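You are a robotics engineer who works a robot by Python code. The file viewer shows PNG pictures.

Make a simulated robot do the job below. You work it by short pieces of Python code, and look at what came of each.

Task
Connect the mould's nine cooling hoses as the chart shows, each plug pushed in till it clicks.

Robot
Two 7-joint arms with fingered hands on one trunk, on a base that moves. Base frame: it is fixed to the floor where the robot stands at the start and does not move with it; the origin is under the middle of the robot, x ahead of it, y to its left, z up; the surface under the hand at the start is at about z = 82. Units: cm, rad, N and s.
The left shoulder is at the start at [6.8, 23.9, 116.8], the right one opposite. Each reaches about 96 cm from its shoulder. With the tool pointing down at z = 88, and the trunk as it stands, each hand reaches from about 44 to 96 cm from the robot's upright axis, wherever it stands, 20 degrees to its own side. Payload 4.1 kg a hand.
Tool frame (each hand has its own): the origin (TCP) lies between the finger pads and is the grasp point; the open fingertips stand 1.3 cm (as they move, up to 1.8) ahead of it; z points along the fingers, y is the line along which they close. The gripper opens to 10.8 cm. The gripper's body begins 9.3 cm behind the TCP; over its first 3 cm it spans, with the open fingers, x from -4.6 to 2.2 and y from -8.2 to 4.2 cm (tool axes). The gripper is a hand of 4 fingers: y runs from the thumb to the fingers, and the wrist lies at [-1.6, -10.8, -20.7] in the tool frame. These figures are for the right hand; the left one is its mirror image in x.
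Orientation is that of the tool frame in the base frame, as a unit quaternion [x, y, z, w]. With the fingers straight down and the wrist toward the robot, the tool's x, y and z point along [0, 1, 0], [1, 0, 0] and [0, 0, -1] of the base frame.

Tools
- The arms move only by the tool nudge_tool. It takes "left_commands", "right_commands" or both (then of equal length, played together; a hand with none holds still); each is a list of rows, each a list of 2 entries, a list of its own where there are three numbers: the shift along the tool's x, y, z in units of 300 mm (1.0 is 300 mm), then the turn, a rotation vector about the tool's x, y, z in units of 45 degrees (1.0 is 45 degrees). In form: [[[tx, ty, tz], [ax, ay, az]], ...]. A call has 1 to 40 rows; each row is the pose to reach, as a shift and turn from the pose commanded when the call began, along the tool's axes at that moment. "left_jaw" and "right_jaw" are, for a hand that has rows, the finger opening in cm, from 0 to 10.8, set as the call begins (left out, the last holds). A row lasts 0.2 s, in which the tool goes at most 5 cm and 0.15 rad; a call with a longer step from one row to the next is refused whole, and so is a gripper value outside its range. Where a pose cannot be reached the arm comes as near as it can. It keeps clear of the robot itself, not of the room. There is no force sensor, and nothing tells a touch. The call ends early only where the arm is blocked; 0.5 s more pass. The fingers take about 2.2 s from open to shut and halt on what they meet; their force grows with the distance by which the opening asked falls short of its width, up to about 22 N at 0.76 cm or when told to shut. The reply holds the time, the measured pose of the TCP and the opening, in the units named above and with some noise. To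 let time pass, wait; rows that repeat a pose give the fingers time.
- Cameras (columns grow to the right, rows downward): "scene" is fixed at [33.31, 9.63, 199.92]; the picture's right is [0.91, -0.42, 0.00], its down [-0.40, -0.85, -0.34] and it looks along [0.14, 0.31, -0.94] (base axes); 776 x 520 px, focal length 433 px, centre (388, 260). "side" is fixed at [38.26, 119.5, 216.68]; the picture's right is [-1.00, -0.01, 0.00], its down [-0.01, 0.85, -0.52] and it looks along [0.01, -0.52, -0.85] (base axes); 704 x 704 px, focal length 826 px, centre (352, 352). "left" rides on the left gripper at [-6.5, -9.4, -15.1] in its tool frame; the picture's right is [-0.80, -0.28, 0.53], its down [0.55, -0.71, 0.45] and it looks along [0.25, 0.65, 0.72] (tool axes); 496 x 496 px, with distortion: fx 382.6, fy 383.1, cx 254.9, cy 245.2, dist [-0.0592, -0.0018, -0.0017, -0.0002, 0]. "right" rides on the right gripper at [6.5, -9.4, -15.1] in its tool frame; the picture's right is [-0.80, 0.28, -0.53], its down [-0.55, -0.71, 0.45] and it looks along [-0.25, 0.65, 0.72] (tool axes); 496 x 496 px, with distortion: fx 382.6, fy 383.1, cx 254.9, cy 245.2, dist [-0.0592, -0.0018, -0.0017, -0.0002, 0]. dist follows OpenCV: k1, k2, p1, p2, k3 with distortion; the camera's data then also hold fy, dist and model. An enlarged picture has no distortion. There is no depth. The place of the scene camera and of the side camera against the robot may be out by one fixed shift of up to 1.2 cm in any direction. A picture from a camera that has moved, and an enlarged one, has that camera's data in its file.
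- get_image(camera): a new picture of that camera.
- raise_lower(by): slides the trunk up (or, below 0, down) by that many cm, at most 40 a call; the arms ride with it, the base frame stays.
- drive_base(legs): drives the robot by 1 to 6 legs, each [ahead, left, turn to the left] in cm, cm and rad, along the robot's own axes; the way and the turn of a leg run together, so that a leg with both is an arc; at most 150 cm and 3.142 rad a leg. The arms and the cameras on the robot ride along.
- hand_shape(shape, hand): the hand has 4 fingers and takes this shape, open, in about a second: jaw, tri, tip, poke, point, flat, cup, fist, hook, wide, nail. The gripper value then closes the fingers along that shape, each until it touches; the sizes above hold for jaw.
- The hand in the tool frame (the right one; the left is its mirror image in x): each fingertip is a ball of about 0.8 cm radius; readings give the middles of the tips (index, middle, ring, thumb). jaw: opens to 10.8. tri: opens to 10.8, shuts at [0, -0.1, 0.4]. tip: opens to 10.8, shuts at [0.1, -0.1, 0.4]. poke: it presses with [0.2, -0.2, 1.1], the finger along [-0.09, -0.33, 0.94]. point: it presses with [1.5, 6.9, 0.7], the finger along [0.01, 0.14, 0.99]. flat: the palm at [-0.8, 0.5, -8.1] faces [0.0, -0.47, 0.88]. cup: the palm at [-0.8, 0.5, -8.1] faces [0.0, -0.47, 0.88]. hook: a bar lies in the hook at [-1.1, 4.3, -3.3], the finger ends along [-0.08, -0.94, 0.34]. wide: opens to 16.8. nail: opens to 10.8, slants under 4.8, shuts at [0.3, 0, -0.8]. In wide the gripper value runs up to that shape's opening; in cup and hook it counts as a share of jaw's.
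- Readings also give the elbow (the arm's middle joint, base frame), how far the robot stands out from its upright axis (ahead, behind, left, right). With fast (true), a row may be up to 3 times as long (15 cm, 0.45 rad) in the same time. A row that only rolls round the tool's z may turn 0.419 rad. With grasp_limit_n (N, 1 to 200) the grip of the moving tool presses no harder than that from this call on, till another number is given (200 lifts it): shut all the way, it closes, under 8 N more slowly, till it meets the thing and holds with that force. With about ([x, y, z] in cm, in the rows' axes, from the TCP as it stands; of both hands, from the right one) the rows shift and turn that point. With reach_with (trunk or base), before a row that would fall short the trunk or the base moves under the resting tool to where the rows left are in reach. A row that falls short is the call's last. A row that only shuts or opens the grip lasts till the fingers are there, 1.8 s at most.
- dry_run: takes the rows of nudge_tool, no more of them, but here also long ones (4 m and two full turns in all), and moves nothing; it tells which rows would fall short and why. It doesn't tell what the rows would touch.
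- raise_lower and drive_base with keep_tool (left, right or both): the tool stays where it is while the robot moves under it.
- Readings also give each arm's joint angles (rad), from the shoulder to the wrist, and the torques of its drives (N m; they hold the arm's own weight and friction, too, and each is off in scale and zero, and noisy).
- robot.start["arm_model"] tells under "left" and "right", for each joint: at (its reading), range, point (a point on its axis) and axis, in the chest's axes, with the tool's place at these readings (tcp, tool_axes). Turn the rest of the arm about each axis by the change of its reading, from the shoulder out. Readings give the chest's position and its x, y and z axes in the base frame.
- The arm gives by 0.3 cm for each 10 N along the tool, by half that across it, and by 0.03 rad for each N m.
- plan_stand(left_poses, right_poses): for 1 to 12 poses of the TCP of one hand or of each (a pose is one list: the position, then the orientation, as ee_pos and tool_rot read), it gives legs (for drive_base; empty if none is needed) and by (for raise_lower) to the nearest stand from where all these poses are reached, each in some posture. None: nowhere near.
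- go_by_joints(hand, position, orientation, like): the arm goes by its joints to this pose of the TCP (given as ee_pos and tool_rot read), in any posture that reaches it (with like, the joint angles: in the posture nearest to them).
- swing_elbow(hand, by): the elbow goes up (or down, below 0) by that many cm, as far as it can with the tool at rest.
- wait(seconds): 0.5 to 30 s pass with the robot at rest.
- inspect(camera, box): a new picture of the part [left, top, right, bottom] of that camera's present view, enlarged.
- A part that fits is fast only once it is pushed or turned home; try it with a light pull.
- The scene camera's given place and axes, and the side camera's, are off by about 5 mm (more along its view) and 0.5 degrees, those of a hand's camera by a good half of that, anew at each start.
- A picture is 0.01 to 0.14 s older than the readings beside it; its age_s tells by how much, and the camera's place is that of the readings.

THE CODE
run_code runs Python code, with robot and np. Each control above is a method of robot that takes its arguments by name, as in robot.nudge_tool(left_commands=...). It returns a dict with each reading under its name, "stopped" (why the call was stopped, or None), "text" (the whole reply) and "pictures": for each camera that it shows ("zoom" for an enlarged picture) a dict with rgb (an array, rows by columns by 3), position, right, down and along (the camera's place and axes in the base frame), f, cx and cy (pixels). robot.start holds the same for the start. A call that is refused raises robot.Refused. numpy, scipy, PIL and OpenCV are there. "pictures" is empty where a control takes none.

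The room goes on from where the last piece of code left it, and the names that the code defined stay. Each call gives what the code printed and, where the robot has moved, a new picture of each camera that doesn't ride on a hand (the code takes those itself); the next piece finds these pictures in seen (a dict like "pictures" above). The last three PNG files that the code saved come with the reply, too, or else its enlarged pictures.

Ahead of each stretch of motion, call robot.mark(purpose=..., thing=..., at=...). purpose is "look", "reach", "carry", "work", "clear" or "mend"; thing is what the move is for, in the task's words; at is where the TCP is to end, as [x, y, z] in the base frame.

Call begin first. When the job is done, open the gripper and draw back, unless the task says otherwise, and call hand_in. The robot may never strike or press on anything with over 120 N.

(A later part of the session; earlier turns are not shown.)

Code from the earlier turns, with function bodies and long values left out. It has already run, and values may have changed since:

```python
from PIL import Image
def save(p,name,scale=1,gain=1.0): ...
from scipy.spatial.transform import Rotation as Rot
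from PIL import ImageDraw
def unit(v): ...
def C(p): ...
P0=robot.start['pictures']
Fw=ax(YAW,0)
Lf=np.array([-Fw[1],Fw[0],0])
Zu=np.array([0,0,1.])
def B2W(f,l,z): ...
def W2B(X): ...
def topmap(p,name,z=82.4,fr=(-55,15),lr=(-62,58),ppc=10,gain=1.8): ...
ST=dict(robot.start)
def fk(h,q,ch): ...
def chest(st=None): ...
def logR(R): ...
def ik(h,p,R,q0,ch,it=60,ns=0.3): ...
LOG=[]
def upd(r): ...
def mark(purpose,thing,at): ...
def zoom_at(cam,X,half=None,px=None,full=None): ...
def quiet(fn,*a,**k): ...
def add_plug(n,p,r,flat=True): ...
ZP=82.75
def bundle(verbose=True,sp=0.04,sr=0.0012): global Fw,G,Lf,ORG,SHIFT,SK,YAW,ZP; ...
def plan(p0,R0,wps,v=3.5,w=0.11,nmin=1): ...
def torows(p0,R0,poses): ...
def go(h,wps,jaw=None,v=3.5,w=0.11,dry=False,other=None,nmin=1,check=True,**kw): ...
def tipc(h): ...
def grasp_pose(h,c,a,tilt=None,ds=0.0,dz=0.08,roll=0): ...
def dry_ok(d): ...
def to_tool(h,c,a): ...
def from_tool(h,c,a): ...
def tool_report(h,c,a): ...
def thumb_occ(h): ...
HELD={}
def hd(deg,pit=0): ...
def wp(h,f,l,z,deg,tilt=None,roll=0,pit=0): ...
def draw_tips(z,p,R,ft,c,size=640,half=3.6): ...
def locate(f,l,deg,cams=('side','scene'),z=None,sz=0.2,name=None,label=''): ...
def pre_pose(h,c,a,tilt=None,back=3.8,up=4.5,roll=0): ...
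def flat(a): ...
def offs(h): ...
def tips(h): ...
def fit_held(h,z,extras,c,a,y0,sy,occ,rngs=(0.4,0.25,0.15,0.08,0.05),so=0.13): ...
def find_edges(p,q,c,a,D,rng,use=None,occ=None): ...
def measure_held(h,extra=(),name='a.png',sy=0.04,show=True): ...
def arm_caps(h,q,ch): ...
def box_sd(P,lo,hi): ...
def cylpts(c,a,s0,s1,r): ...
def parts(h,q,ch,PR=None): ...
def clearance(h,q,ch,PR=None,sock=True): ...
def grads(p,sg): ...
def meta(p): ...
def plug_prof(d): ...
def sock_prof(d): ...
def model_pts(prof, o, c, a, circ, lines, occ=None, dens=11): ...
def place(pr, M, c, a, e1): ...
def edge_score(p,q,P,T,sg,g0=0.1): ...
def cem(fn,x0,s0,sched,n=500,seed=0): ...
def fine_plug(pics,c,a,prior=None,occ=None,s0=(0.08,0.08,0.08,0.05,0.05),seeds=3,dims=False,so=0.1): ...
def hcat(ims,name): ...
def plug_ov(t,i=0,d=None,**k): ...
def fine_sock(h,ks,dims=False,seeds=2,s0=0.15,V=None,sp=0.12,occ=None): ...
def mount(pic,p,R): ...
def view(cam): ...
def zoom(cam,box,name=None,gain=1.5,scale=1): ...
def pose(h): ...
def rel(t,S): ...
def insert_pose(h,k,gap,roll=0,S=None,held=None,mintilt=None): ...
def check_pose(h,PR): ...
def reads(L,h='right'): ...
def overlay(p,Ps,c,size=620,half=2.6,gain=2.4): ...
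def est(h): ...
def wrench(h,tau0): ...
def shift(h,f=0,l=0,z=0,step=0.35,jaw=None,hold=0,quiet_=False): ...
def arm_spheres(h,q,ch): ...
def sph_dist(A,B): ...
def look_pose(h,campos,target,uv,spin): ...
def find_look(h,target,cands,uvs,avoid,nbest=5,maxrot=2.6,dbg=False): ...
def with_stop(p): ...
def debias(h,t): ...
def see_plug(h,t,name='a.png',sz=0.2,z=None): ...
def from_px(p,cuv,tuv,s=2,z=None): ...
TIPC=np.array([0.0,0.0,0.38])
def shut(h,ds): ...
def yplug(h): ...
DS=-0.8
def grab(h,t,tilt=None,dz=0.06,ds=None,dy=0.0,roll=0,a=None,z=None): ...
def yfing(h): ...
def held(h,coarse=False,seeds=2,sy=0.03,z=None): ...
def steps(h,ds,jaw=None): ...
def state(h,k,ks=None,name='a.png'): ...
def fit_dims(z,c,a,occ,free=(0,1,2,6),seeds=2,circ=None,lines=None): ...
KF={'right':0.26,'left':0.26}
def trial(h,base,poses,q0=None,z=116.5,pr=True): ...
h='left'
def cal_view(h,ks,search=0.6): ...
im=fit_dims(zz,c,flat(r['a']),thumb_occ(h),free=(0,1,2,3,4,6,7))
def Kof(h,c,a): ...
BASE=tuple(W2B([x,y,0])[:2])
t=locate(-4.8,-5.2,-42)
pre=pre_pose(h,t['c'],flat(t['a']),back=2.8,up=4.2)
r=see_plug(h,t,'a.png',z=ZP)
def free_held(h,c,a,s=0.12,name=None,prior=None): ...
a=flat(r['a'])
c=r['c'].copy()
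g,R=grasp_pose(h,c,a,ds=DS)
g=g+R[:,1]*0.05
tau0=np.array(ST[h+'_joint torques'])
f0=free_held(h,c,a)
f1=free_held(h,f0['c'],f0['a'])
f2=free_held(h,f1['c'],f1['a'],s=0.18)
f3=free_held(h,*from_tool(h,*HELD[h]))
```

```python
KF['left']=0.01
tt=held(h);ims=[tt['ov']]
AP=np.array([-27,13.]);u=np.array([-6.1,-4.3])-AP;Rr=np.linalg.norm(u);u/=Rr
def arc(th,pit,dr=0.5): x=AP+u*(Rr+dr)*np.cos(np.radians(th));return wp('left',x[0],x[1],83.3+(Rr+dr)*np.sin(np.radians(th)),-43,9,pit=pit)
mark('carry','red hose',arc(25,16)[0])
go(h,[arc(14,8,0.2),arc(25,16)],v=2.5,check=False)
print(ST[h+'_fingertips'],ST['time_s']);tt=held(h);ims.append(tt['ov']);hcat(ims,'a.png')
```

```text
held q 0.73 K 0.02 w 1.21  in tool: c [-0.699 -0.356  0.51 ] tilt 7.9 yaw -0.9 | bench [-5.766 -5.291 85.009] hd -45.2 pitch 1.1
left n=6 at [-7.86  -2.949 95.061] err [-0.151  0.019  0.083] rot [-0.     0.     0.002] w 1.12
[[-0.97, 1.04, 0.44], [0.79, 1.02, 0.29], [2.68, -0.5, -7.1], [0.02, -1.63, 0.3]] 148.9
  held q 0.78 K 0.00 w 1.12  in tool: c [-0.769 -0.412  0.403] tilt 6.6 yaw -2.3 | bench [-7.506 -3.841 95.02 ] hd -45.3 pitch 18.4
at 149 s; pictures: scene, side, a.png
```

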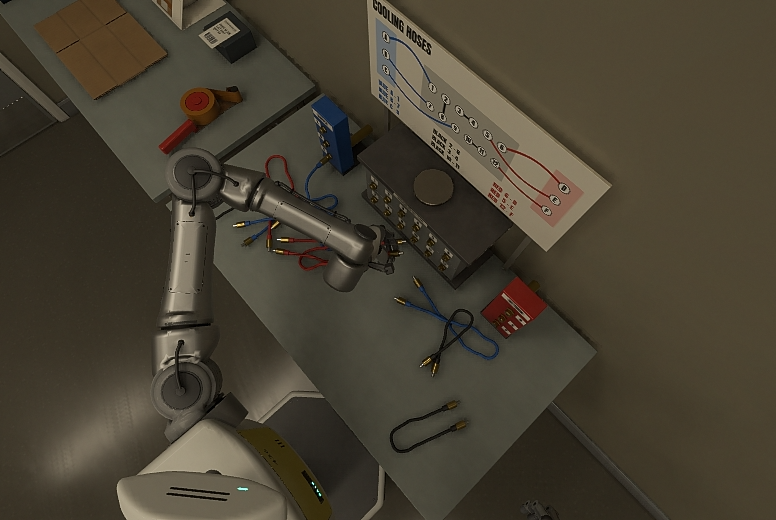

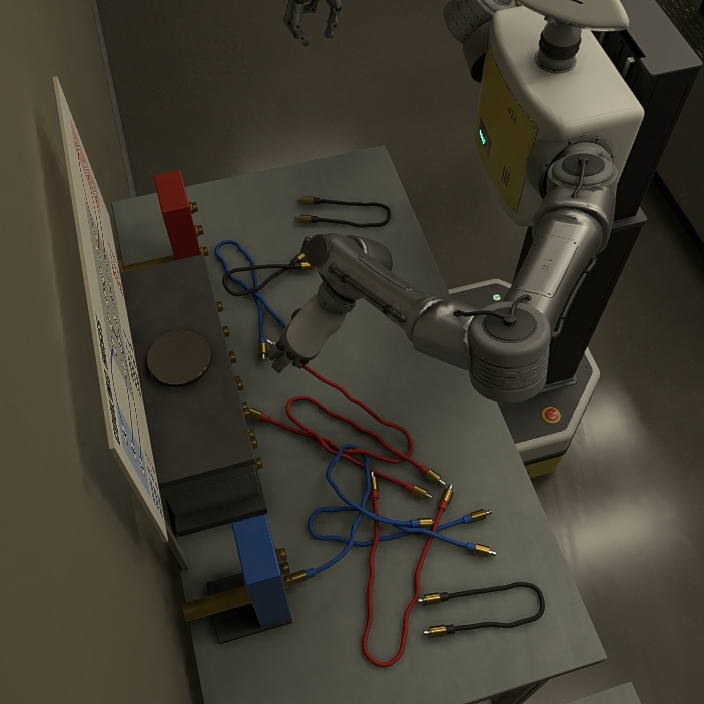

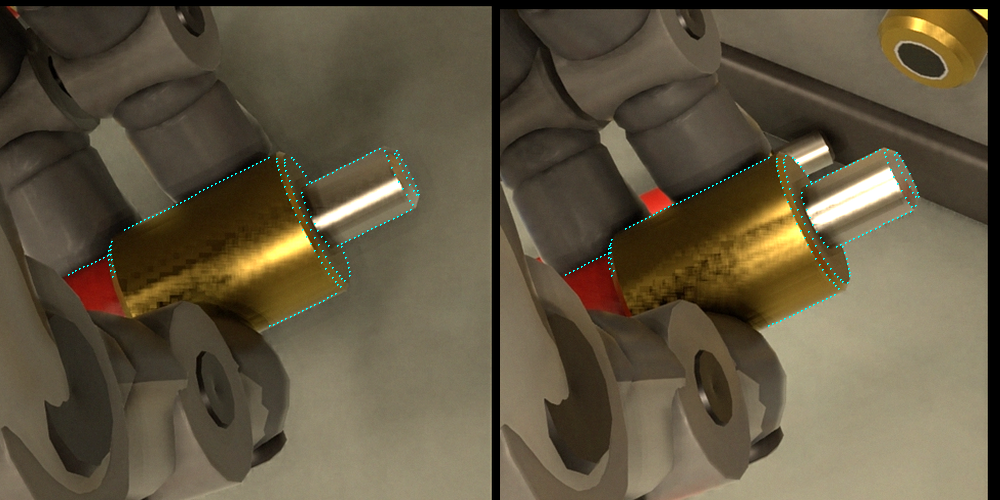

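```python
for pits in [(38,52,62,65,65),(30,40,45,45,45)]:
    W=[arc(40,pits[0]),arc(55,pits[1]),arc(72,pits[2],2),wp('left',-26,13,125,-43,9,pit=pits[3]),wp('left',-27,14,142,-43,9,pit=pits[4]),wp('left',-30,-8,142,-30,9,pit=pits[4])]
    trial(h,BASE,W)
    go(h,W,dry=True)
```

```text
[-10.7  -0.5 101.1] err 0.001 mg 0.15 worst 0.001 0.15 [ 1.3  1.5 -1.3  2.4 -2.5  1.1 -0.6] elbow [-43.  31. 125.] 
  [-14.8   2.9 105.9] err 0.034 mg 0.03 worst 0.034 0.03 [ 0.6  1.7 -0.6  2.5 -2.6  1.  -0.4] elbow [-54.  34. 125.] 
  [-20.1   7.3 111. ] err 0.414 mg 0.03 worst 0.414 0.03 [ 1.2  2.1 -1.2  2.5 -2.8  0.7  0. ] elbow [-66.  32. 133.] 
  [-26.  13. 125.] err 0.021 mg 0.03 worst 0.021 0.03 [ 1.5  2.5 -1.5  2.4 -1.4  0.2 -1.5] elbow [-80.  27. 130.] 
  [-27.  14. 142.] err 0.000 mg 0.25 worst 0.001 0.04 [ 2.   2.3 -1.2  2.1 -1.3  0.9 -1.5] elbow [-72.  32. 125.] 
  [-30.  -8. 142.] err 0.001 mg 0.15 worst 0.001 0.15 [ 2.3  1.5 -0.9  2.4 -1.6  1.9 -0.3] elbow [-49.  26. 143.] 
27 rows: every row is in reach
left fingertips at the last pose, as now bent (base frame): [[32.0, 33.4, 142.9], [31.4, 33.6, 141.2], [23.7, 33.9, 141.4], [31.0, 30.9, 141.9]]
  [-10.7  -0.5 101.1] err 0.001 mg 0.21 worst 0.001 0.21 [ 1.4  1.5 -1.4  2.3 -2.4  1.2 -0.7] elbow [-42.  30. 127.] 
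  [-14.8   2.9 105.9] err 0.001 mg 0.07 worst 0.001 0.07 [ 1.1  1.7 -1.   2.4 -2.4  1.  -0.7] elbow [-52.  33. 127.] 
  [-20.1   7.3 111. ] err 0.039 mg 0.03 worst 0.039 0.03 [ 0.9  2.1 -0.8  2.5 -2.3  0.7 -0.6] elbow [-64.  31. 135.] 
  [-26.  13. 125.] err 0.001 mg 0.15 worst 0.001 0.04 [ 1.6  2.4 -1.2  2.3 -1.4  0.8 -1.6] elbow [-76.  29. 129.] 
  [-27.  14. 142.] err 0.000 mg 0.44 worst 0.001 0.17 [ 1.9  2.1 -1.   1.9 -1.3  1.3 -1.6] elbow [-67.  33. 130.] 
  [-30.  -8. 142.] err 0.000 mg 0.11 worst 0.001 0.11 [ 2.5  1.4 -1.2  2.1 -1.5  1.9 -0.6] elbow [-50.  24. 145.] 
25 rows: every row is in reach
left fingertips at the last pose, as now bent (base frame): [[32.3, 33.4, 142.6], [31.1, 33.6, 141.2], [23.9, 33.9, 144.0], [31.0, 30.9, 141.8]]
at 149 s; pictures: scene, side
```

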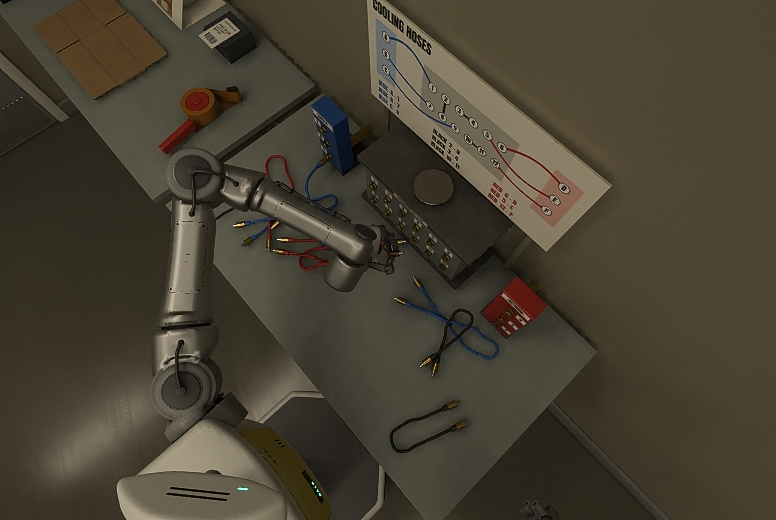

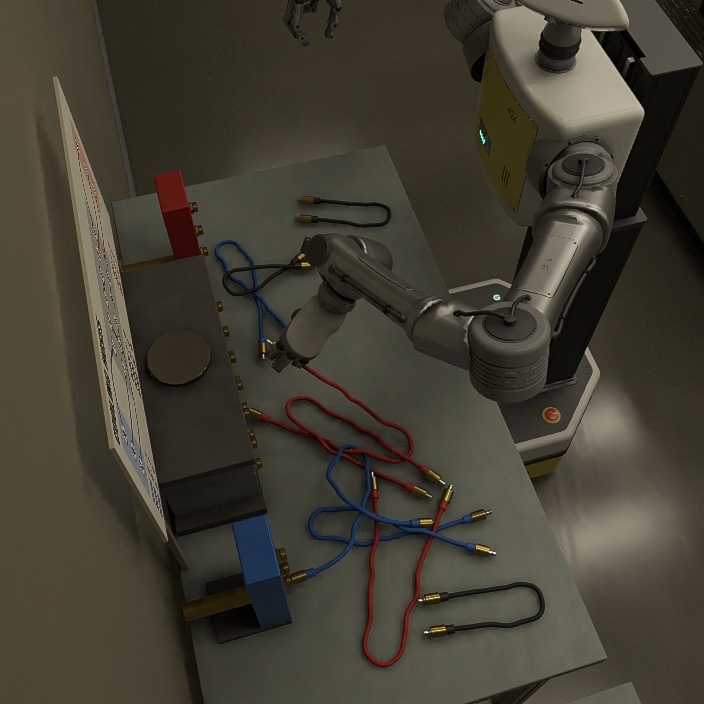

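```python
W=[arc(40,36),arc(55,50),arc(70,60,2),wp('left',-23,10,120,-43,9,pit=64)]
mark('carry','red hose',W[-1][0])
go(h,W,v=3.0,w=0.12)
print(ST[h+'_fingertips'],ST['time_s'],ST['left_joint angles']);tt=held(h);hcat([tt['ov']],'a.png')
save(zoom_at('scene',B2W(-17,12,92),half=26),'b.png',1.5,1.6);save(zoom_at('side',B2W(-17,12,92),half=28),'c.png',1.3,1.6)
```

```text
left n=14 at [-22.748   9.889 119.911] err [ 0.252 -0.111 -0.089] rot [0.005 0.    0.002] w 1.07
[[-0.92, 1.09, 0.45], [1.05, 0.92, 0.32], [2.68, -0.5, -7.1], [0.02, -1.63, 0.3]] 154.2 [-0.705, 1.395, 1.159, 2.396, -1.96, 0.785, -1.084]
  held q 0.82 K 0.01 w 1.07  in tool: c [-0.723 -0.385  0.622] tilt 0.2 yaw -1.2 | bench [-22.42    9.056 120.417] hd -47.6 pitch 72.6
at 156 s; pictures: scene, side, a.png, b.png, c.png
```

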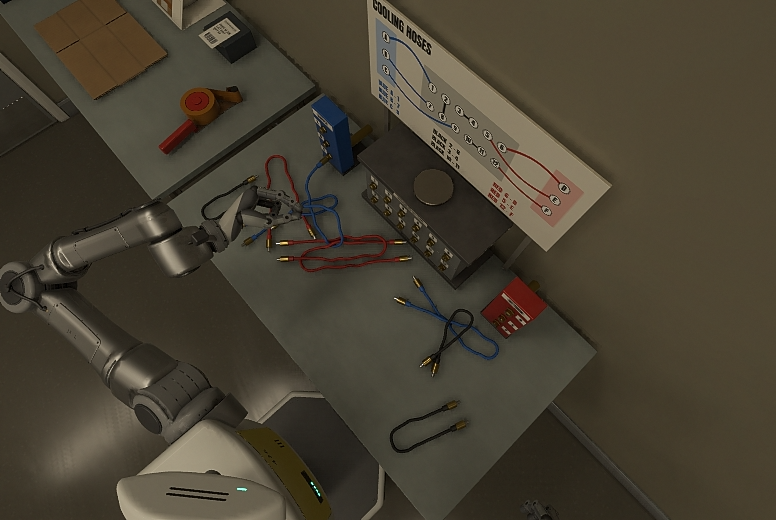

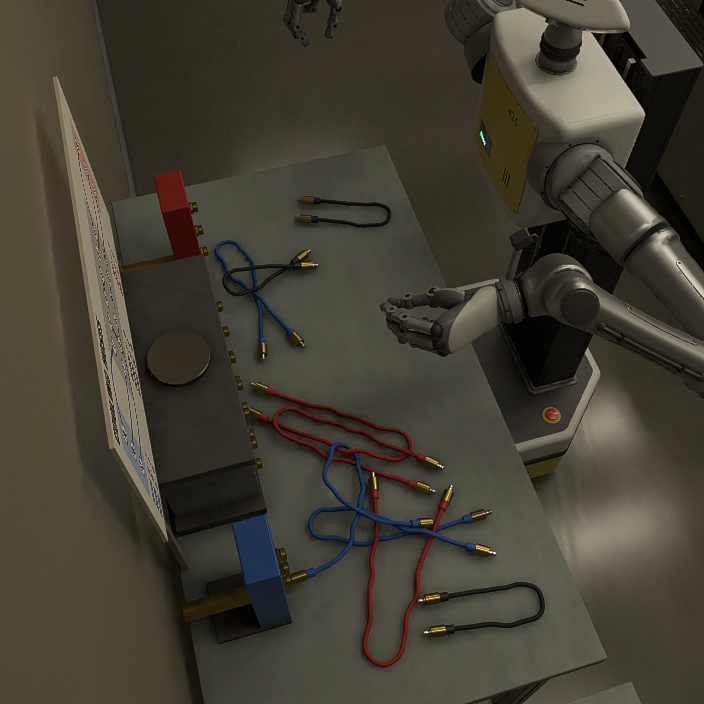

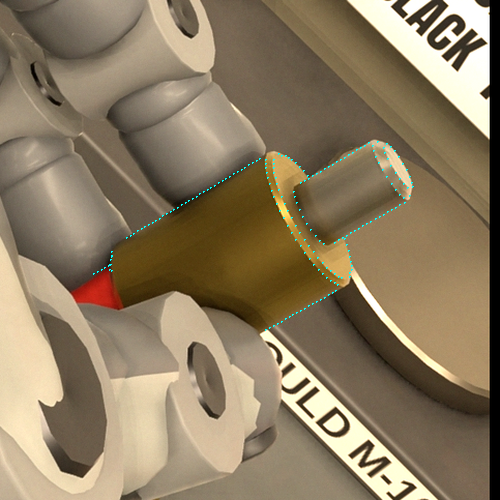

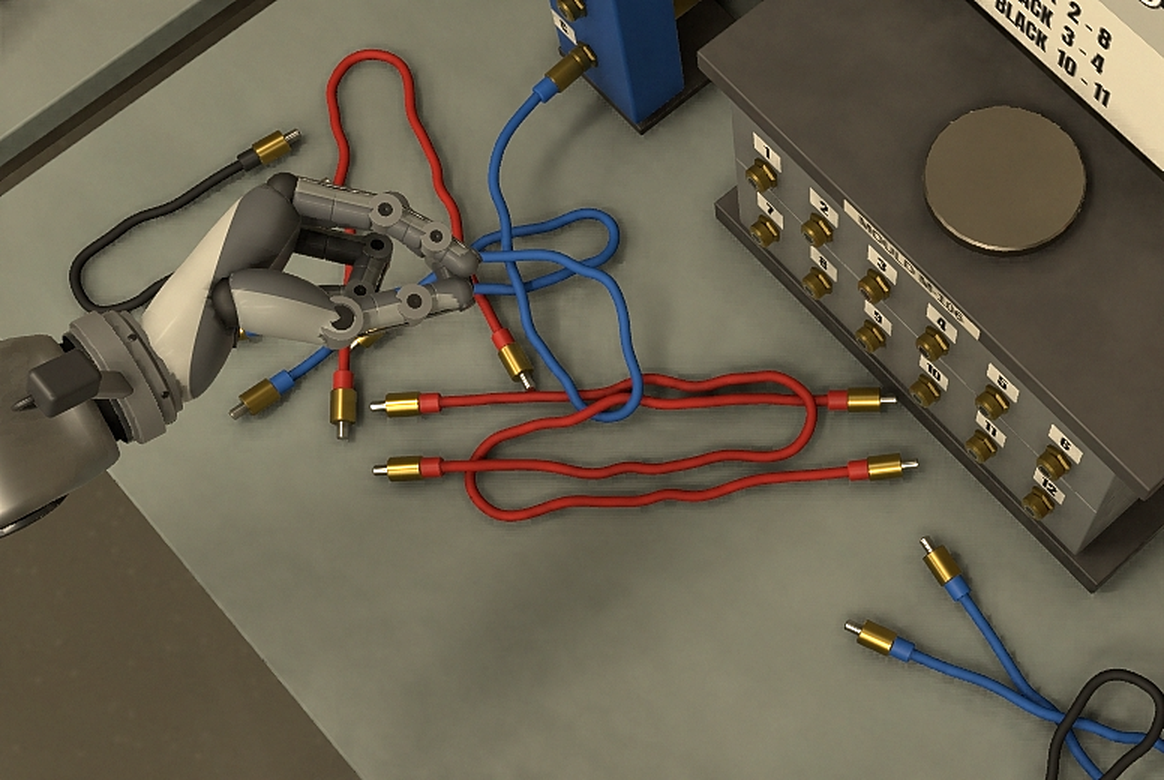

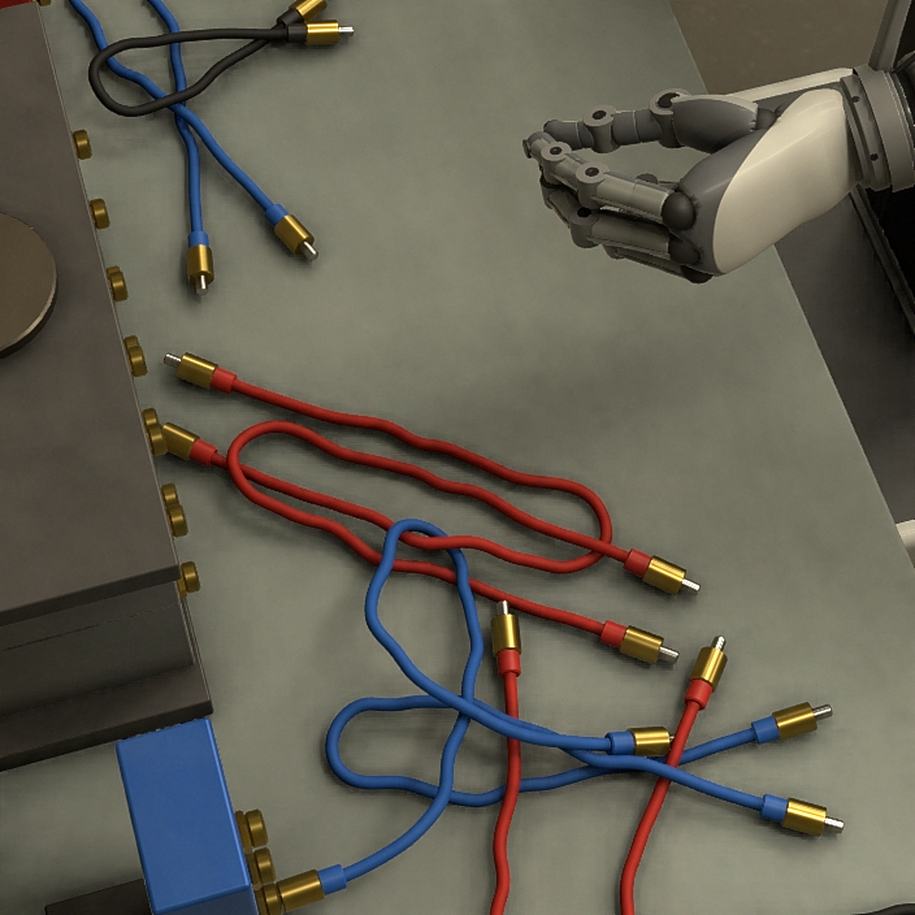

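```python
import os,glob,json
print(os.getcwd());fs=sorted(glob.glob('*.png'),key=os.path.getmtime);print(len(fs),fs[-12:])
im=Image.open(fs[-5]);print(im.info)
print([ (L['time_s']) for L in LOG])
```

```text
/workdir/runs/start0
3 ['a.png', 'b.png', 'c.png']
Traceback (most recent call last):
  File "code102", line 3, in <module>
    im=Image.open(fs[-5]);print(im.info)
                  ~~^^^^
IndexError: list index out of range
at 156 s; pictures: none, as the robot has not moved
```

```python
P0['scene']=view('scene');P0['side']=view('side')
topmap(zoom('side',[150,130,620,700]),'c.png')
t=locate(-3.5,-3.7,-27,name='a.png')
PR=wp('left',-14,2,99,-27,5,pit=6)
ql=ik('left',*PR,np.array([1.7,1.4,-1.5,2.2,-2.1,1.3,-0.8]),chest(),60);print(ql[:3])
q0=np.array(ST['left_joint angles'])
for s in np.linspace(0,1,7):
    q=q0+(ql[0]-q0)*s;P,R,ps,As=fk(h,q,chest());c_=clearance(h,q,chest());print(W2B(P).round(1),W2B(ps[3]).round(0),min(c_.values(),key=lambda v:v[1]))
```

```text
[-3.399 -3.517 82.977] hd -37.0 pitch 5.2 inl 129 [90, 98]
(array([ 1.837,  1.258, -1.797,  2.116, -1.92 ,  1.519, -0.739]), np.float64(0.00022815376113181993), 0.39727334202926623)
[-23.2   9.7 120.3] [-71.  34. 116.] ('plate', 28.2)
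[-19.3   6.2 114. ] [-64.  35. 111.] ('plate', 21.1)
[-16.5  -0.4 108.3] [-55.  34. 109.] ('plate', 16.0)
[-15.5  -6.8 103.2] [-46.  32. 111.] ('plate', 13.6)
[-15.5  -9.5  98.9] [-39.  30. 116.] ('s5', 12.5)
[-15.1  -6.5  96.7] [-35.  26. 124.] ('s4', 11.8)
[-14.   2.  99.] [-35.  23. 133.] ('s3', 11.7)
at 156 s; pictures: c.png, a.png
```

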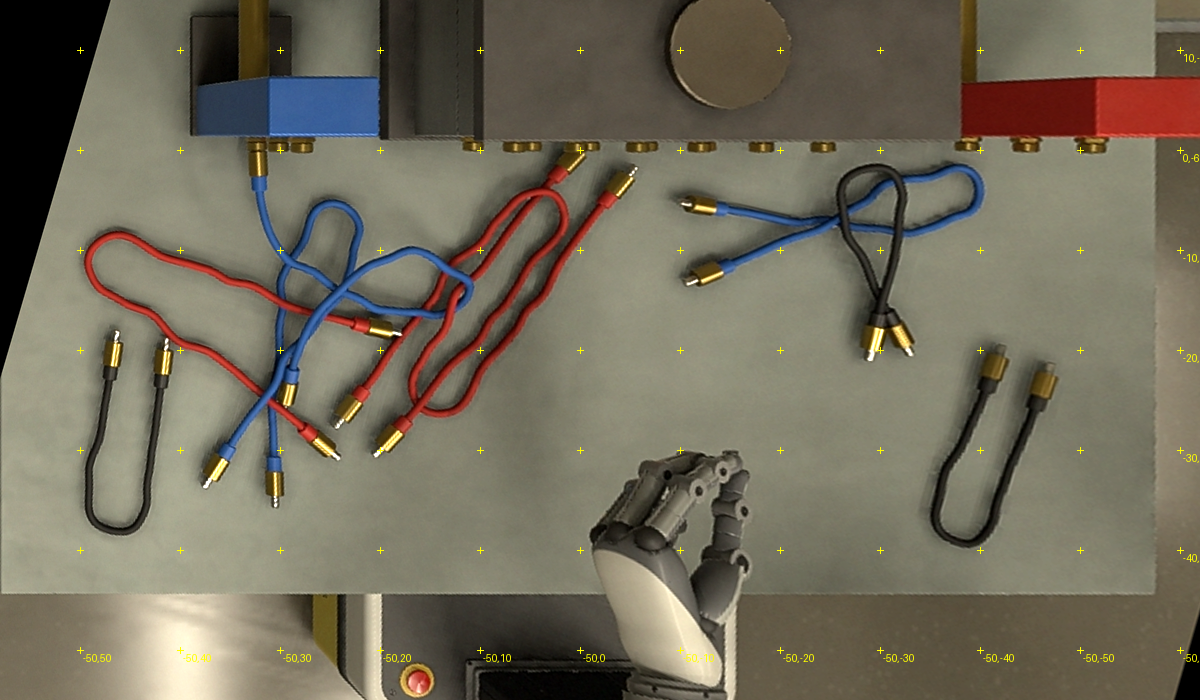

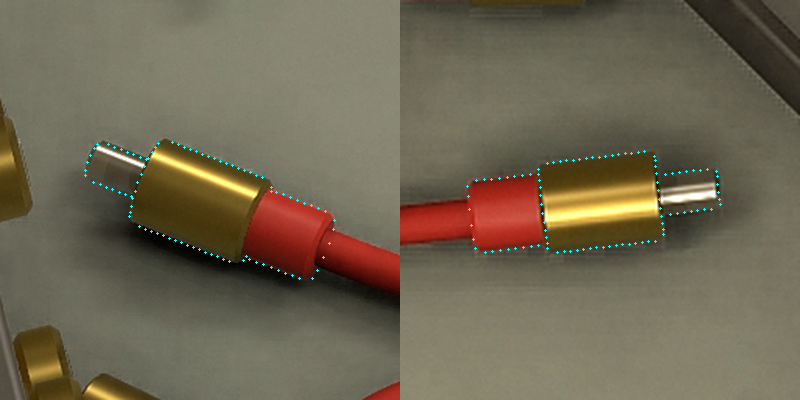

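```python
mark('mend','red hose plug',pre_pose(h,t['c'],flat(t['a']))[0])
upd(robot.hand_shape(shape='nail',hand='left'))
upd(robot.nudge_tool(left_commands=[[[0,0,0],[0,0,0]]],left_jaw=2.8))
print(ST['left_gripper_width'],ST['left_fingertips'],ST['time_s'])
p,R=pose(h);z=zoom_at('scene',p-R[:,2]*3,half=7);save(z,'a.png',1.6,1.8);print('view dir in tool',unit(p-C(z)['position'])@R,z['f'],np.linalg.norm(p-C(z)['position']))
z=zoom_at('side',p-R[:,2]*3,half=7);save(z,'b.png',1.4,1.8);print('view dir in tool',unit(p-C(z)['position'])@R)
save(zoom_at(h,p-R[:,2]*1,half=5),'c.png',2,1.3)
```

```text
2.74 [[-0.2, 2.05, -0.63], [1.05, -0.46, -5.01], [2.67, -0.83, -6.05], [0.03, -2.2, -0.92]] 158.5
view dir in tool [0.905 0.42  0.067] 2567.0 90.85548043139362
view dir in tool [ 0.721 -0.534  0.441]
at 159 s; pictures: scene, side, a.png, b.png, c.png
```

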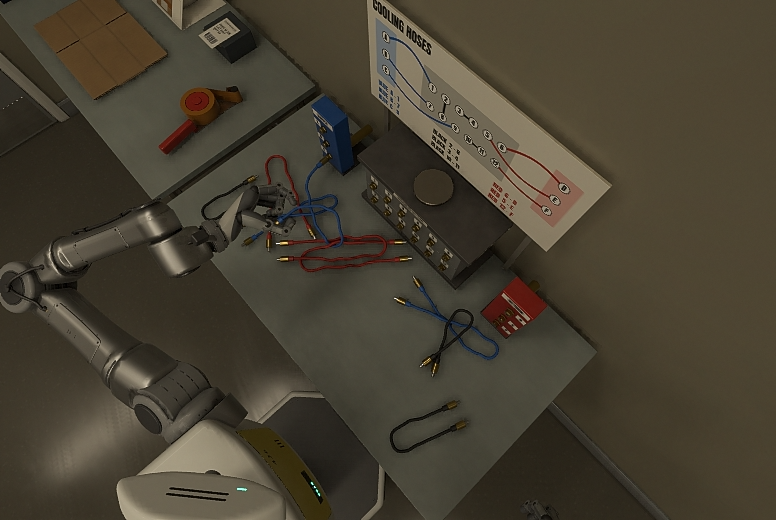

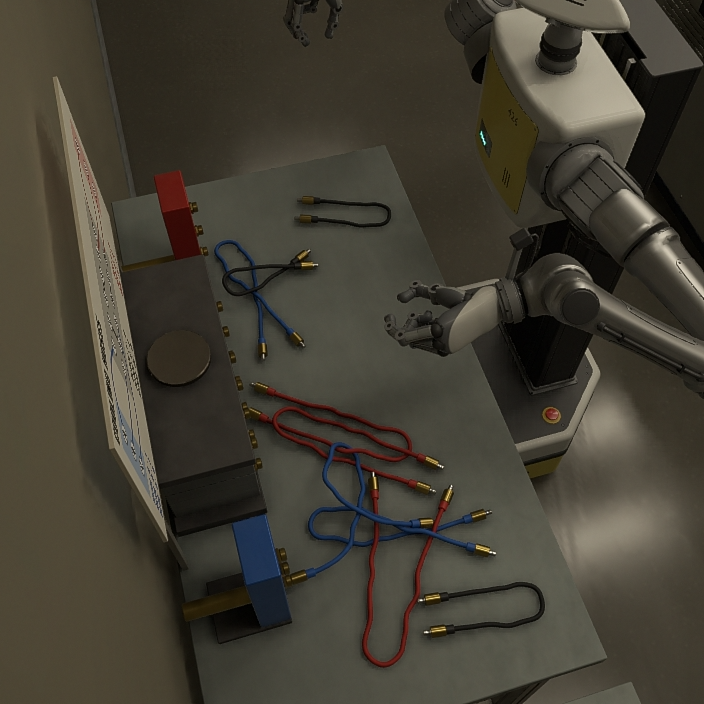

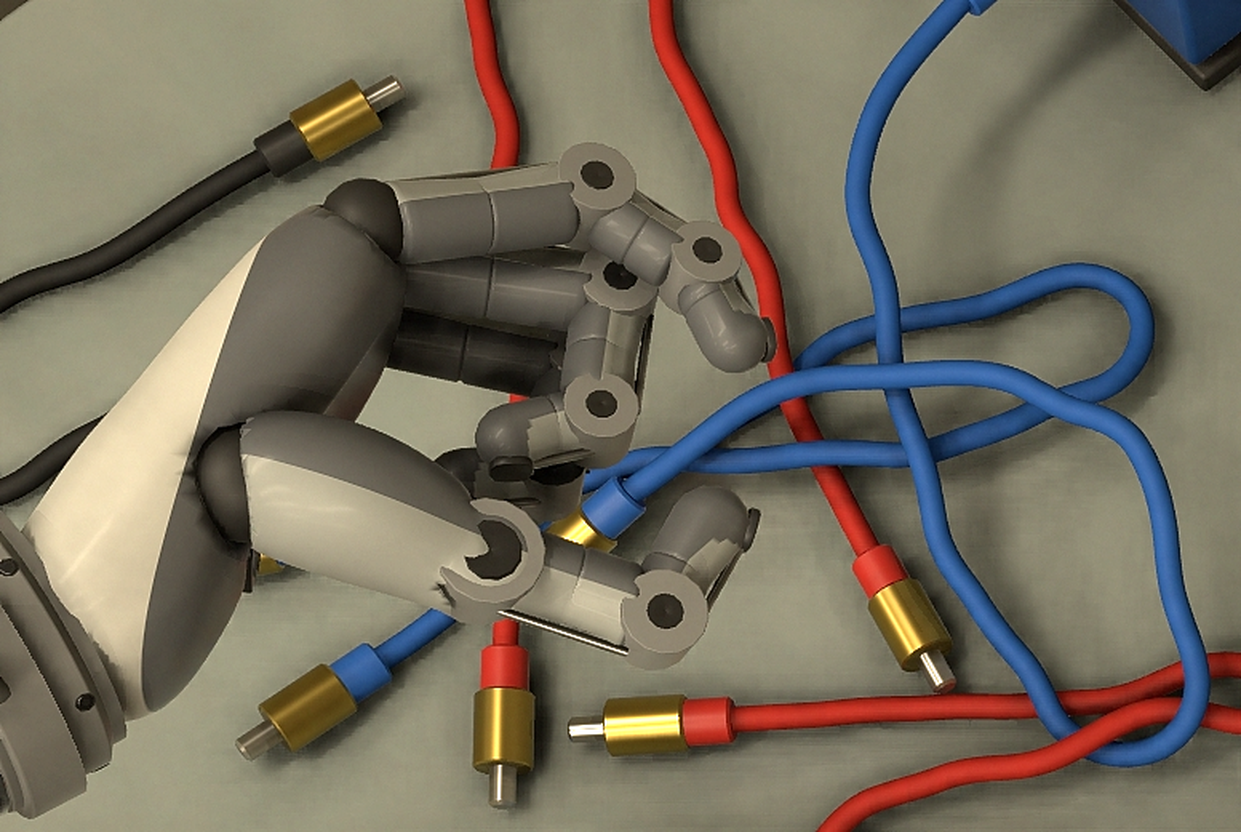

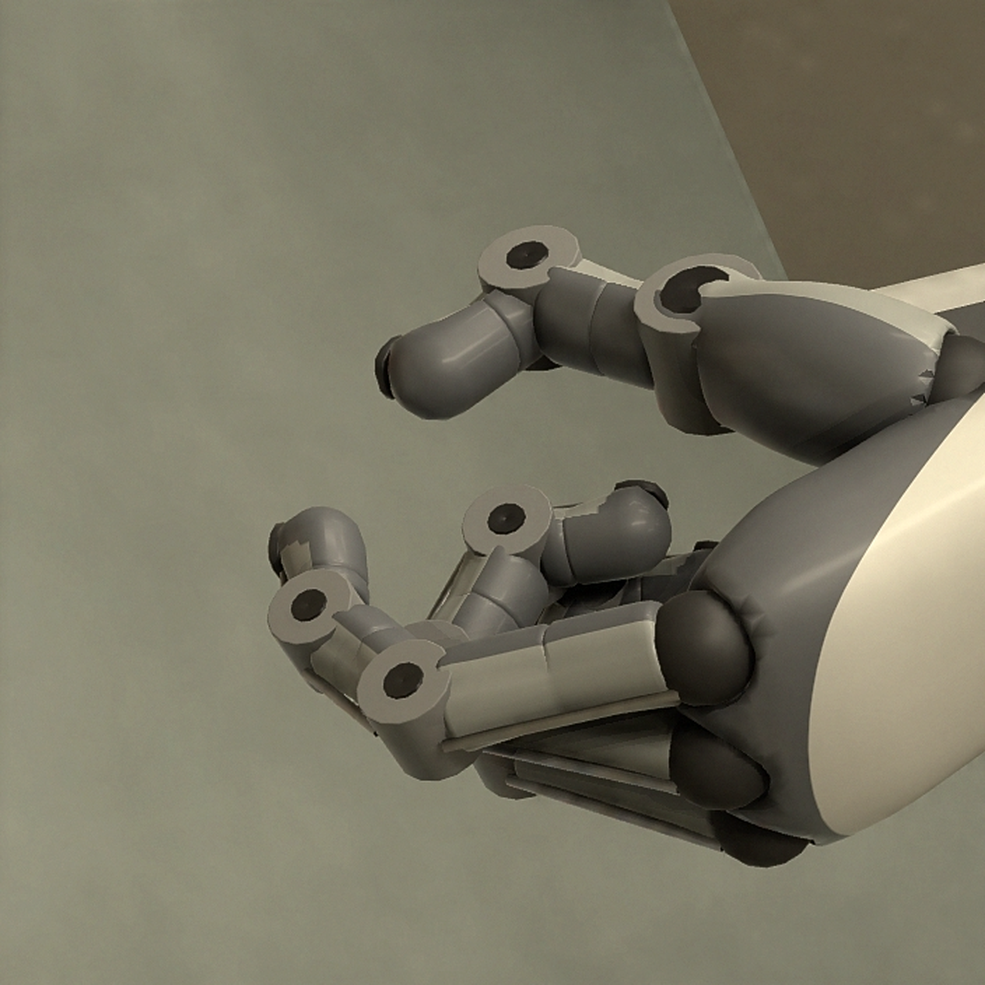

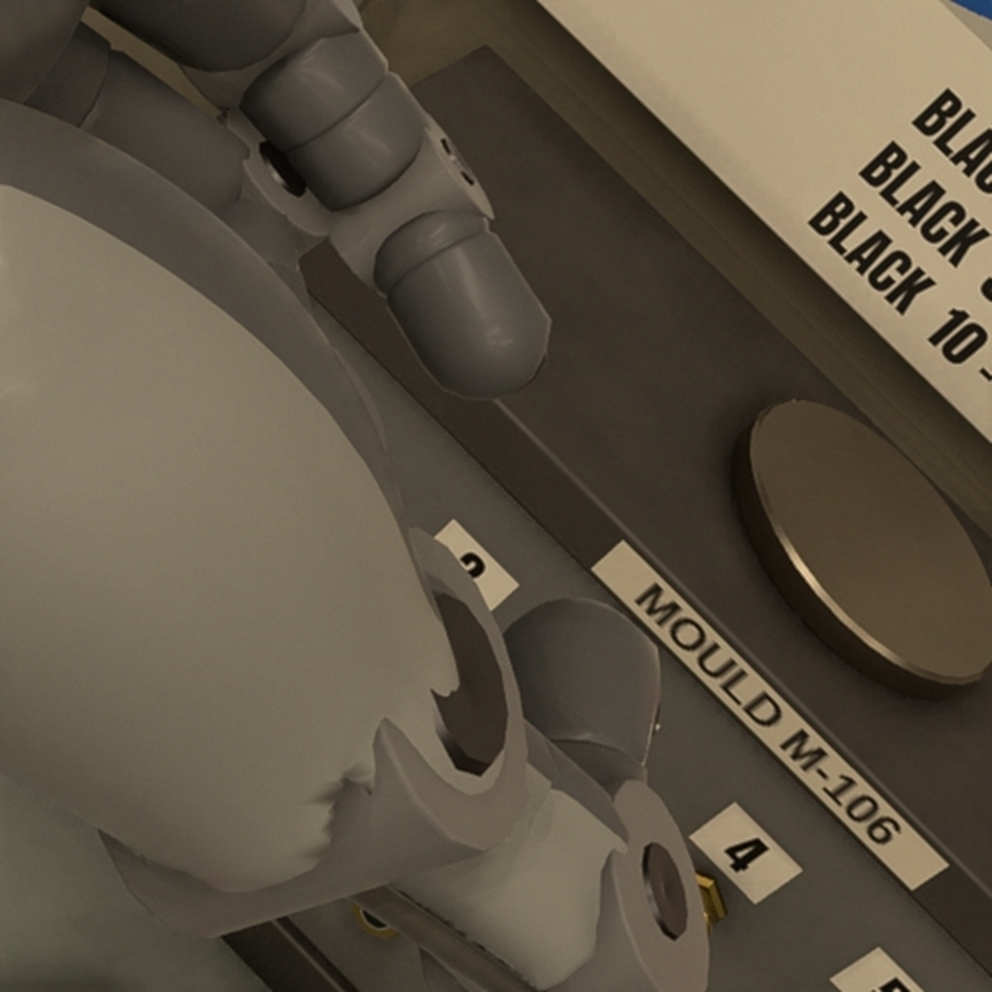

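```python
for L in LOG[-4:]: print(L['time_s'],L['left_joint angles'],L['left_joint torques'])
print(wrench('left',np.array(LOG[-3]['left_joint torques'])))
for L in LOG:
    if 51<L['time_s']<76: print(L['time_s'],L['right_gripper_width'],W2B(np.array(L['right_ee_pos'])).round(1),'tool x,z',[ (Rot.from_quat(L['right_tool_rot']).as_matrix()[:,i]@np.array([Fw,Lf,Zu]).T).round(2) for i in (0,2)],L['right_joint torques'])
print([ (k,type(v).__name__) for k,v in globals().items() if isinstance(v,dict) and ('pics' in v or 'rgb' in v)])
```

```text
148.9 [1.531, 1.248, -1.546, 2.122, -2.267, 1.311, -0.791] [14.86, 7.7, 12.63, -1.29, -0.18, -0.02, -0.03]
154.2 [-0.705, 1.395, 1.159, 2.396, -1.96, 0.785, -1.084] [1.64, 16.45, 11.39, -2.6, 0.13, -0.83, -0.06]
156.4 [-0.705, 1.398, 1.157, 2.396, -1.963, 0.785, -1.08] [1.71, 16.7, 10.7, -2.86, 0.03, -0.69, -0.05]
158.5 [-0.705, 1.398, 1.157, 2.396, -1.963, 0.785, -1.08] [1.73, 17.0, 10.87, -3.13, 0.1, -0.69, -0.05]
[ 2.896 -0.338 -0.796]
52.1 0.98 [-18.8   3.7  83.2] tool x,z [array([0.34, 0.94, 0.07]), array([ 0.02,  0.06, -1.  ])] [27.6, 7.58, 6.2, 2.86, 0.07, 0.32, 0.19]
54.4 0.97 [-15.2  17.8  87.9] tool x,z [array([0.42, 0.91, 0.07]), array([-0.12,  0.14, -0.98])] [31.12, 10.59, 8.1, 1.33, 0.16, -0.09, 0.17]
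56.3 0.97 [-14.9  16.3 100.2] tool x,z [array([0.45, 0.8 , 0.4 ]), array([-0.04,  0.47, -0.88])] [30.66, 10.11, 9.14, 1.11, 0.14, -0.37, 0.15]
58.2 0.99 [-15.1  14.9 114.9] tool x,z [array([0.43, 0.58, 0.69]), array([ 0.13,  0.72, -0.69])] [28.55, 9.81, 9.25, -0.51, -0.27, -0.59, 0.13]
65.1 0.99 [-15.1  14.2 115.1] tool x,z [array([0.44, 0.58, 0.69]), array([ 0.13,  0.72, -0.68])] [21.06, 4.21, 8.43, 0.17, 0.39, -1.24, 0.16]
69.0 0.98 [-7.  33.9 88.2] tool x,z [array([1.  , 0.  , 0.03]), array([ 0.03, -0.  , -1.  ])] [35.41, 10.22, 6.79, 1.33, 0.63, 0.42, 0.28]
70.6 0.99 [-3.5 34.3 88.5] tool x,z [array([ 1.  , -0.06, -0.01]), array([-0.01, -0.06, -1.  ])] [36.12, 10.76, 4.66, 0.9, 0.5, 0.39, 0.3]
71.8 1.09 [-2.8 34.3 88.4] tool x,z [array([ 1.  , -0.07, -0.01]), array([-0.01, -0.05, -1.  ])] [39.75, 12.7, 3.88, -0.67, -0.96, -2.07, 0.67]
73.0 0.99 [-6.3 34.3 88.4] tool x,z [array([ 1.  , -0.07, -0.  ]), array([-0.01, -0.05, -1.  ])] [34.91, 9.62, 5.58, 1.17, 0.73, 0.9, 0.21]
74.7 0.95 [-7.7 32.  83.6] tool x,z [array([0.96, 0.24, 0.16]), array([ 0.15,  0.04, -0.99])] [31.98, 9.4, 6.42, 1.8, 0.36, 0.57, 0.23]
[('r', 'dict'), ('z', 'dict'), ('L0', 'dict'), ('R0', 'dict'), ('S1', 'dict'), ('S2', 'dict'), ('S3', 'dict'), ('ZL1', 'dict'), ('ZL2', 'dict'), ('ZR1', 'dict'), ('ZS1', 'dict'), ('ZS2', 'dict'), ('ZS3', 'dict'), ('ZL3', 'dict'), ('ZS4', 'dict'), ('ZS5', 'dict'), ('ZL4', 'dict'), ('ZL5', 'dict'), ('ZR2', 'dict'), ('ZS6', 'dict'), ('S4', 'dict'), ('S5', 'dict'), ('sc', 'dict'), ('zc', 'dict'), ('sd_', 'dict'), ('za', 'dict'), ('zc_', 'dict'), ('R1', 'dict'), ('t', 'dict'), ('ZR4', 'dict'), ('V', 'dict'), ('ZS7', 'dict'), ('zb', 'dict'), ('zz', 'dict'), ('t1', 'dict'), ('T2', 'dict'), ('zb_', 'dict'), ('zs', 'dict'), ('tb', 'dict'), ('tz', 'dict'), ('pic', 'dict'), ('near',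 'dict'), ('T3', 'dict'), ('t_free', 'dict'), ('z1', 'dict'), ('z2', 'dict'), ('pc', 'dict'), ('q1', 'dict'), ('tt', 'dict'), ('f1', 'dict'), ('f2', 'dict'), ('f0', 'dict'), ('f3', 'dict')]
at 159 s; pictures: none, as the robot has not moved
```

```python
ims=[]
for k in ['t1','T2','T3','tb','tz','t_free','near','pic','ZR4','zb','zb_','zs','za','zc_']:
    v=globals()[k];p=v['pics'][0] if 'pics' in v else v
    if p.get('cam')=='right':
        L=LOG[p['stop']-1];print(k,p['stop'],L['time_s'],L['right_shape'],L['right_gripper_width'])
        ims.append((k,L['time_s'],p))
W=Image.new('RGB',(496*3,496*((len(ims)+2)//3)))
for i,(k,ts,p) in enumerate(ims):
    im=Image.fromarray(np.clip(p['rgb']*2.2,0,255).astype(np.uint8));ImageDraw.Draw(im).text((5,5),f'{k} {ts}',fill=(255,255,0));W.paste(im,(496*(i%3),496*(i//3)))
W.save('a.png')
```

```text
t1 3 18.2 tip 3.55
T2 34 85.4 tri 0.01
T3 35 89.1 tri 2.51
tb 3 18.2 tip 3.55
tz 25 69.0 tri 0.98
t_free 38 95.7 tri 0.96
near 3 18.2 tip 3.55
pic 3 18.2 tip 3.55
ZR4 2 3.8 tip 9.99
zb 3 18.2 tip 3.55
at 159 s; pictures: a.png
```

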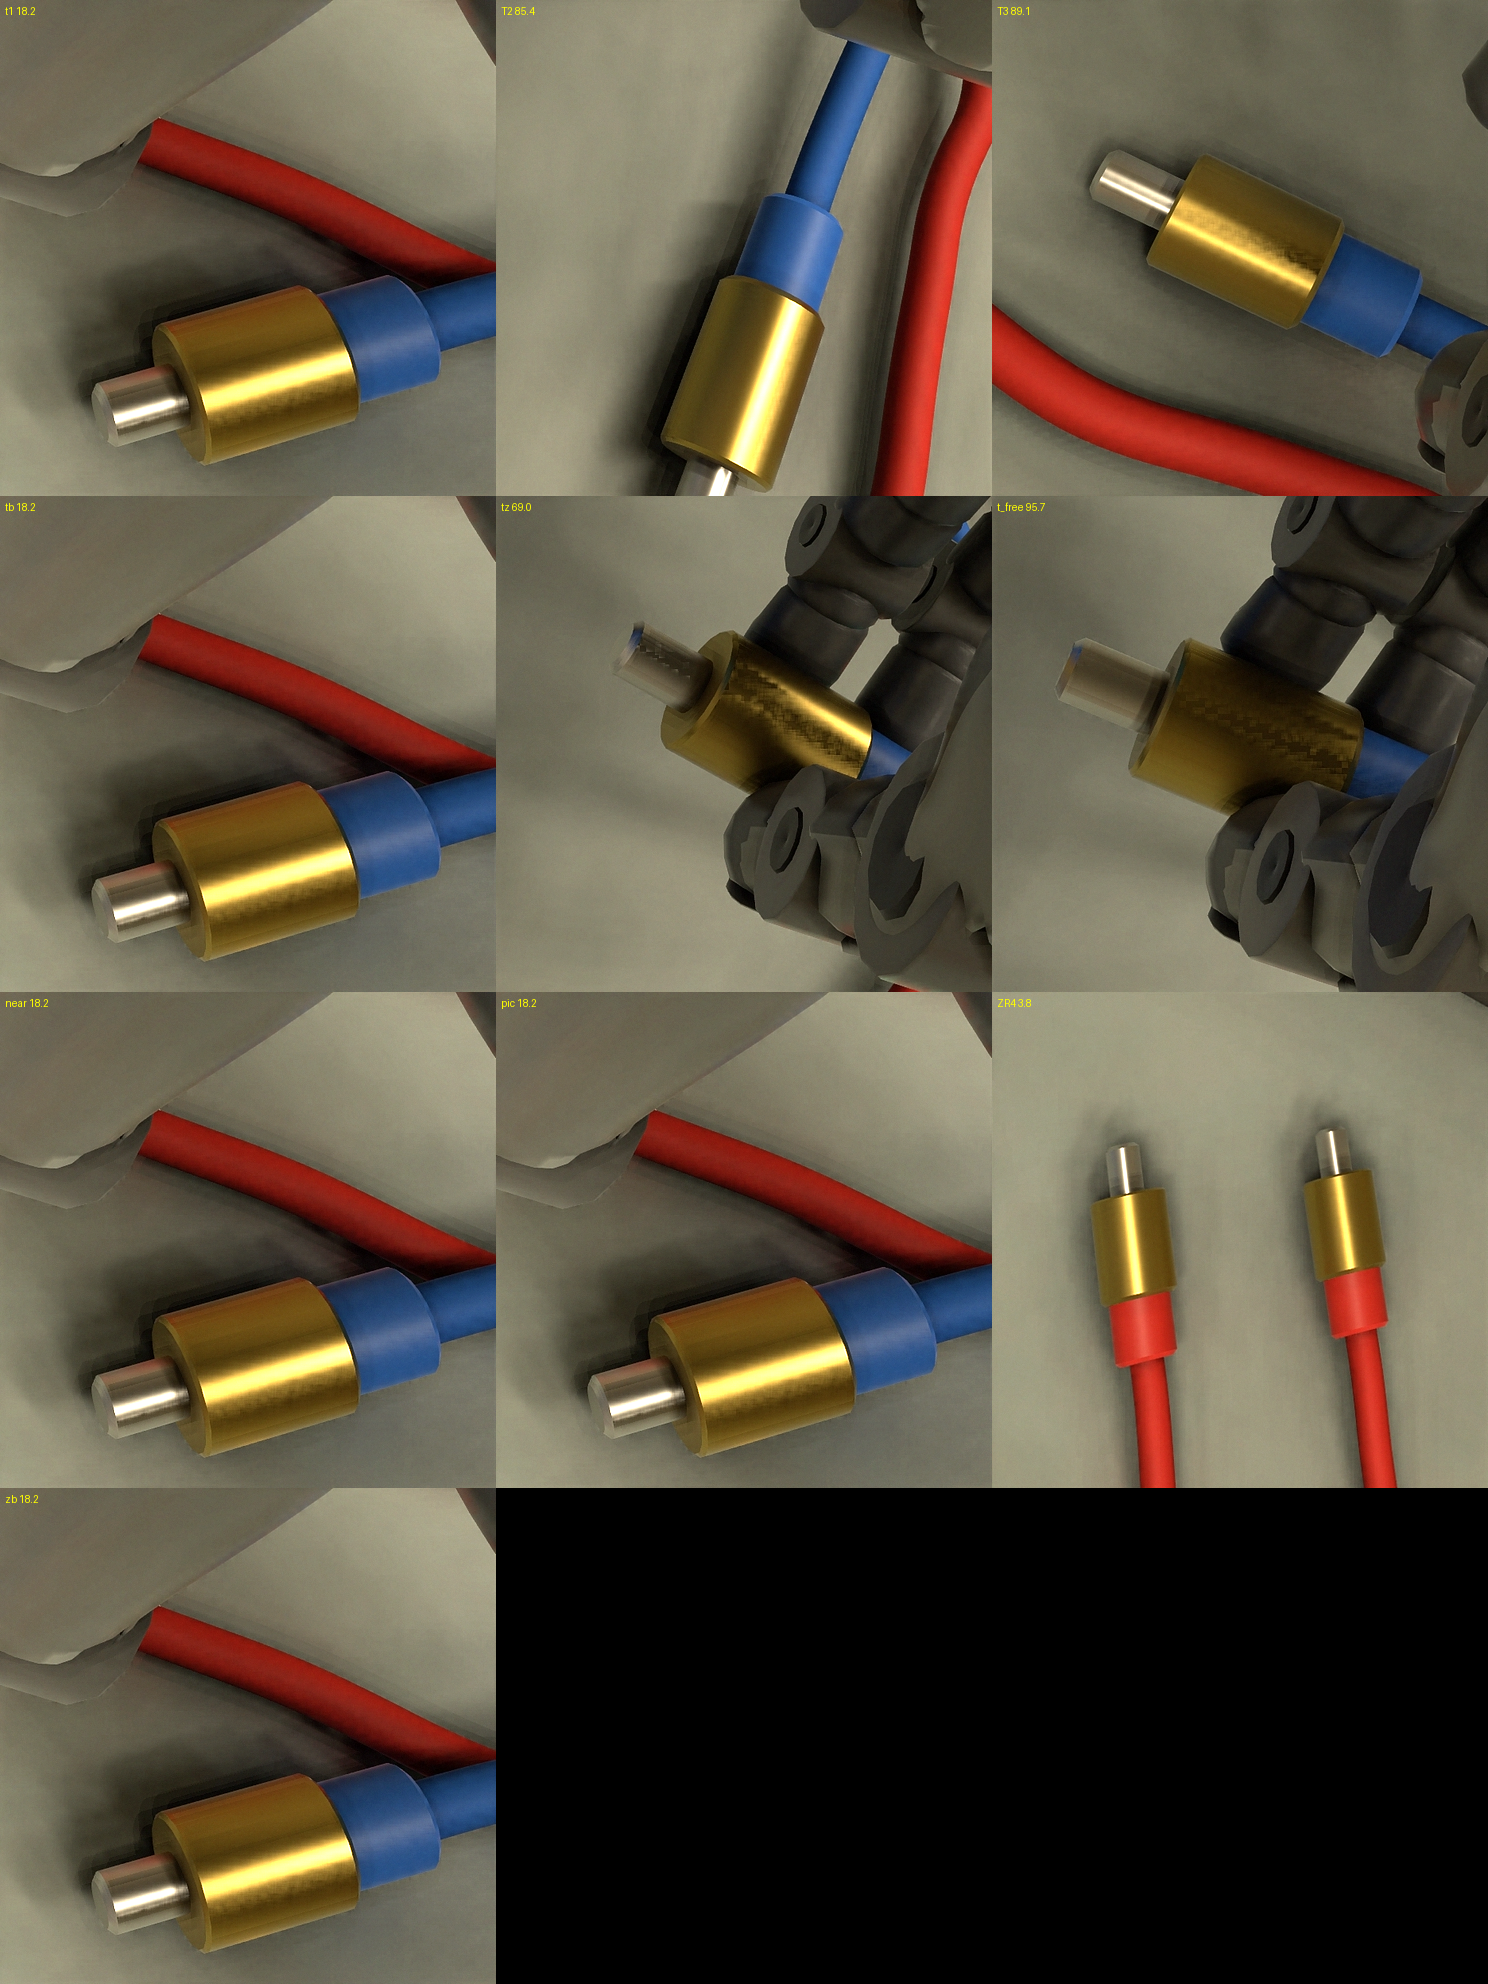

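```python
TILT=np.radians(10)
pre=pre_pose(h,t['c'],flat(t['a']),back=2.8,up=4.2)
mark('mend','red hose plug',grasp_pose(h,t['c'],flat(t['a']),ds=DS)[0])
upd(robot.hand_shape(shape='tri',hand='left'))
PR=wp('left',-13,3,98,-37,10,pit=4)
ql=ik('left',*PR,np.array([1.7,1.4,-1.5,2.2,-2.1,1.3,-0.8]),chest(),60)
upd(robot.go_by_joints(hand='left',position=PR[0].tolist(),orientation=Rot.from_matrix(PR[1]).as_quat().tolist(),like=ql[0].tolist()))
print(ST['left_joint angles'],ST['time_s'])
go(h,[pre],jaw=2.8,v=3.0,nmin=7)
r=see_plug(h,t,'a.png',z=82.96);print(est(h),ST['left_gripper_width'])
```

```text
[1.639, 1.374, -1.588, 2.175, -2.063, 1.459, -0.913] 164.2
left n=7 at [-5.625 -1.84  87.553] err [ 0.063 -0.047 -0.079] rot [ 0.003 -0.005 -0.001] w 2.82
  seen q 0.80: moved [ 0.029 -0.107 -0.045]  in tool: c [-2.01  -0.086  5.057] tilt 4.9 yaw -0.4 | bench [-3.37  -3.624 82.932] hd -37.5 pitch 5.3
[[-5.642 -1.703 87.6  ]
 [-5.913 -2.087 87.893]
 [-5.625 -1.84  87.553]] 2.82
at 167 s; pictures: scene, side, a.png
```

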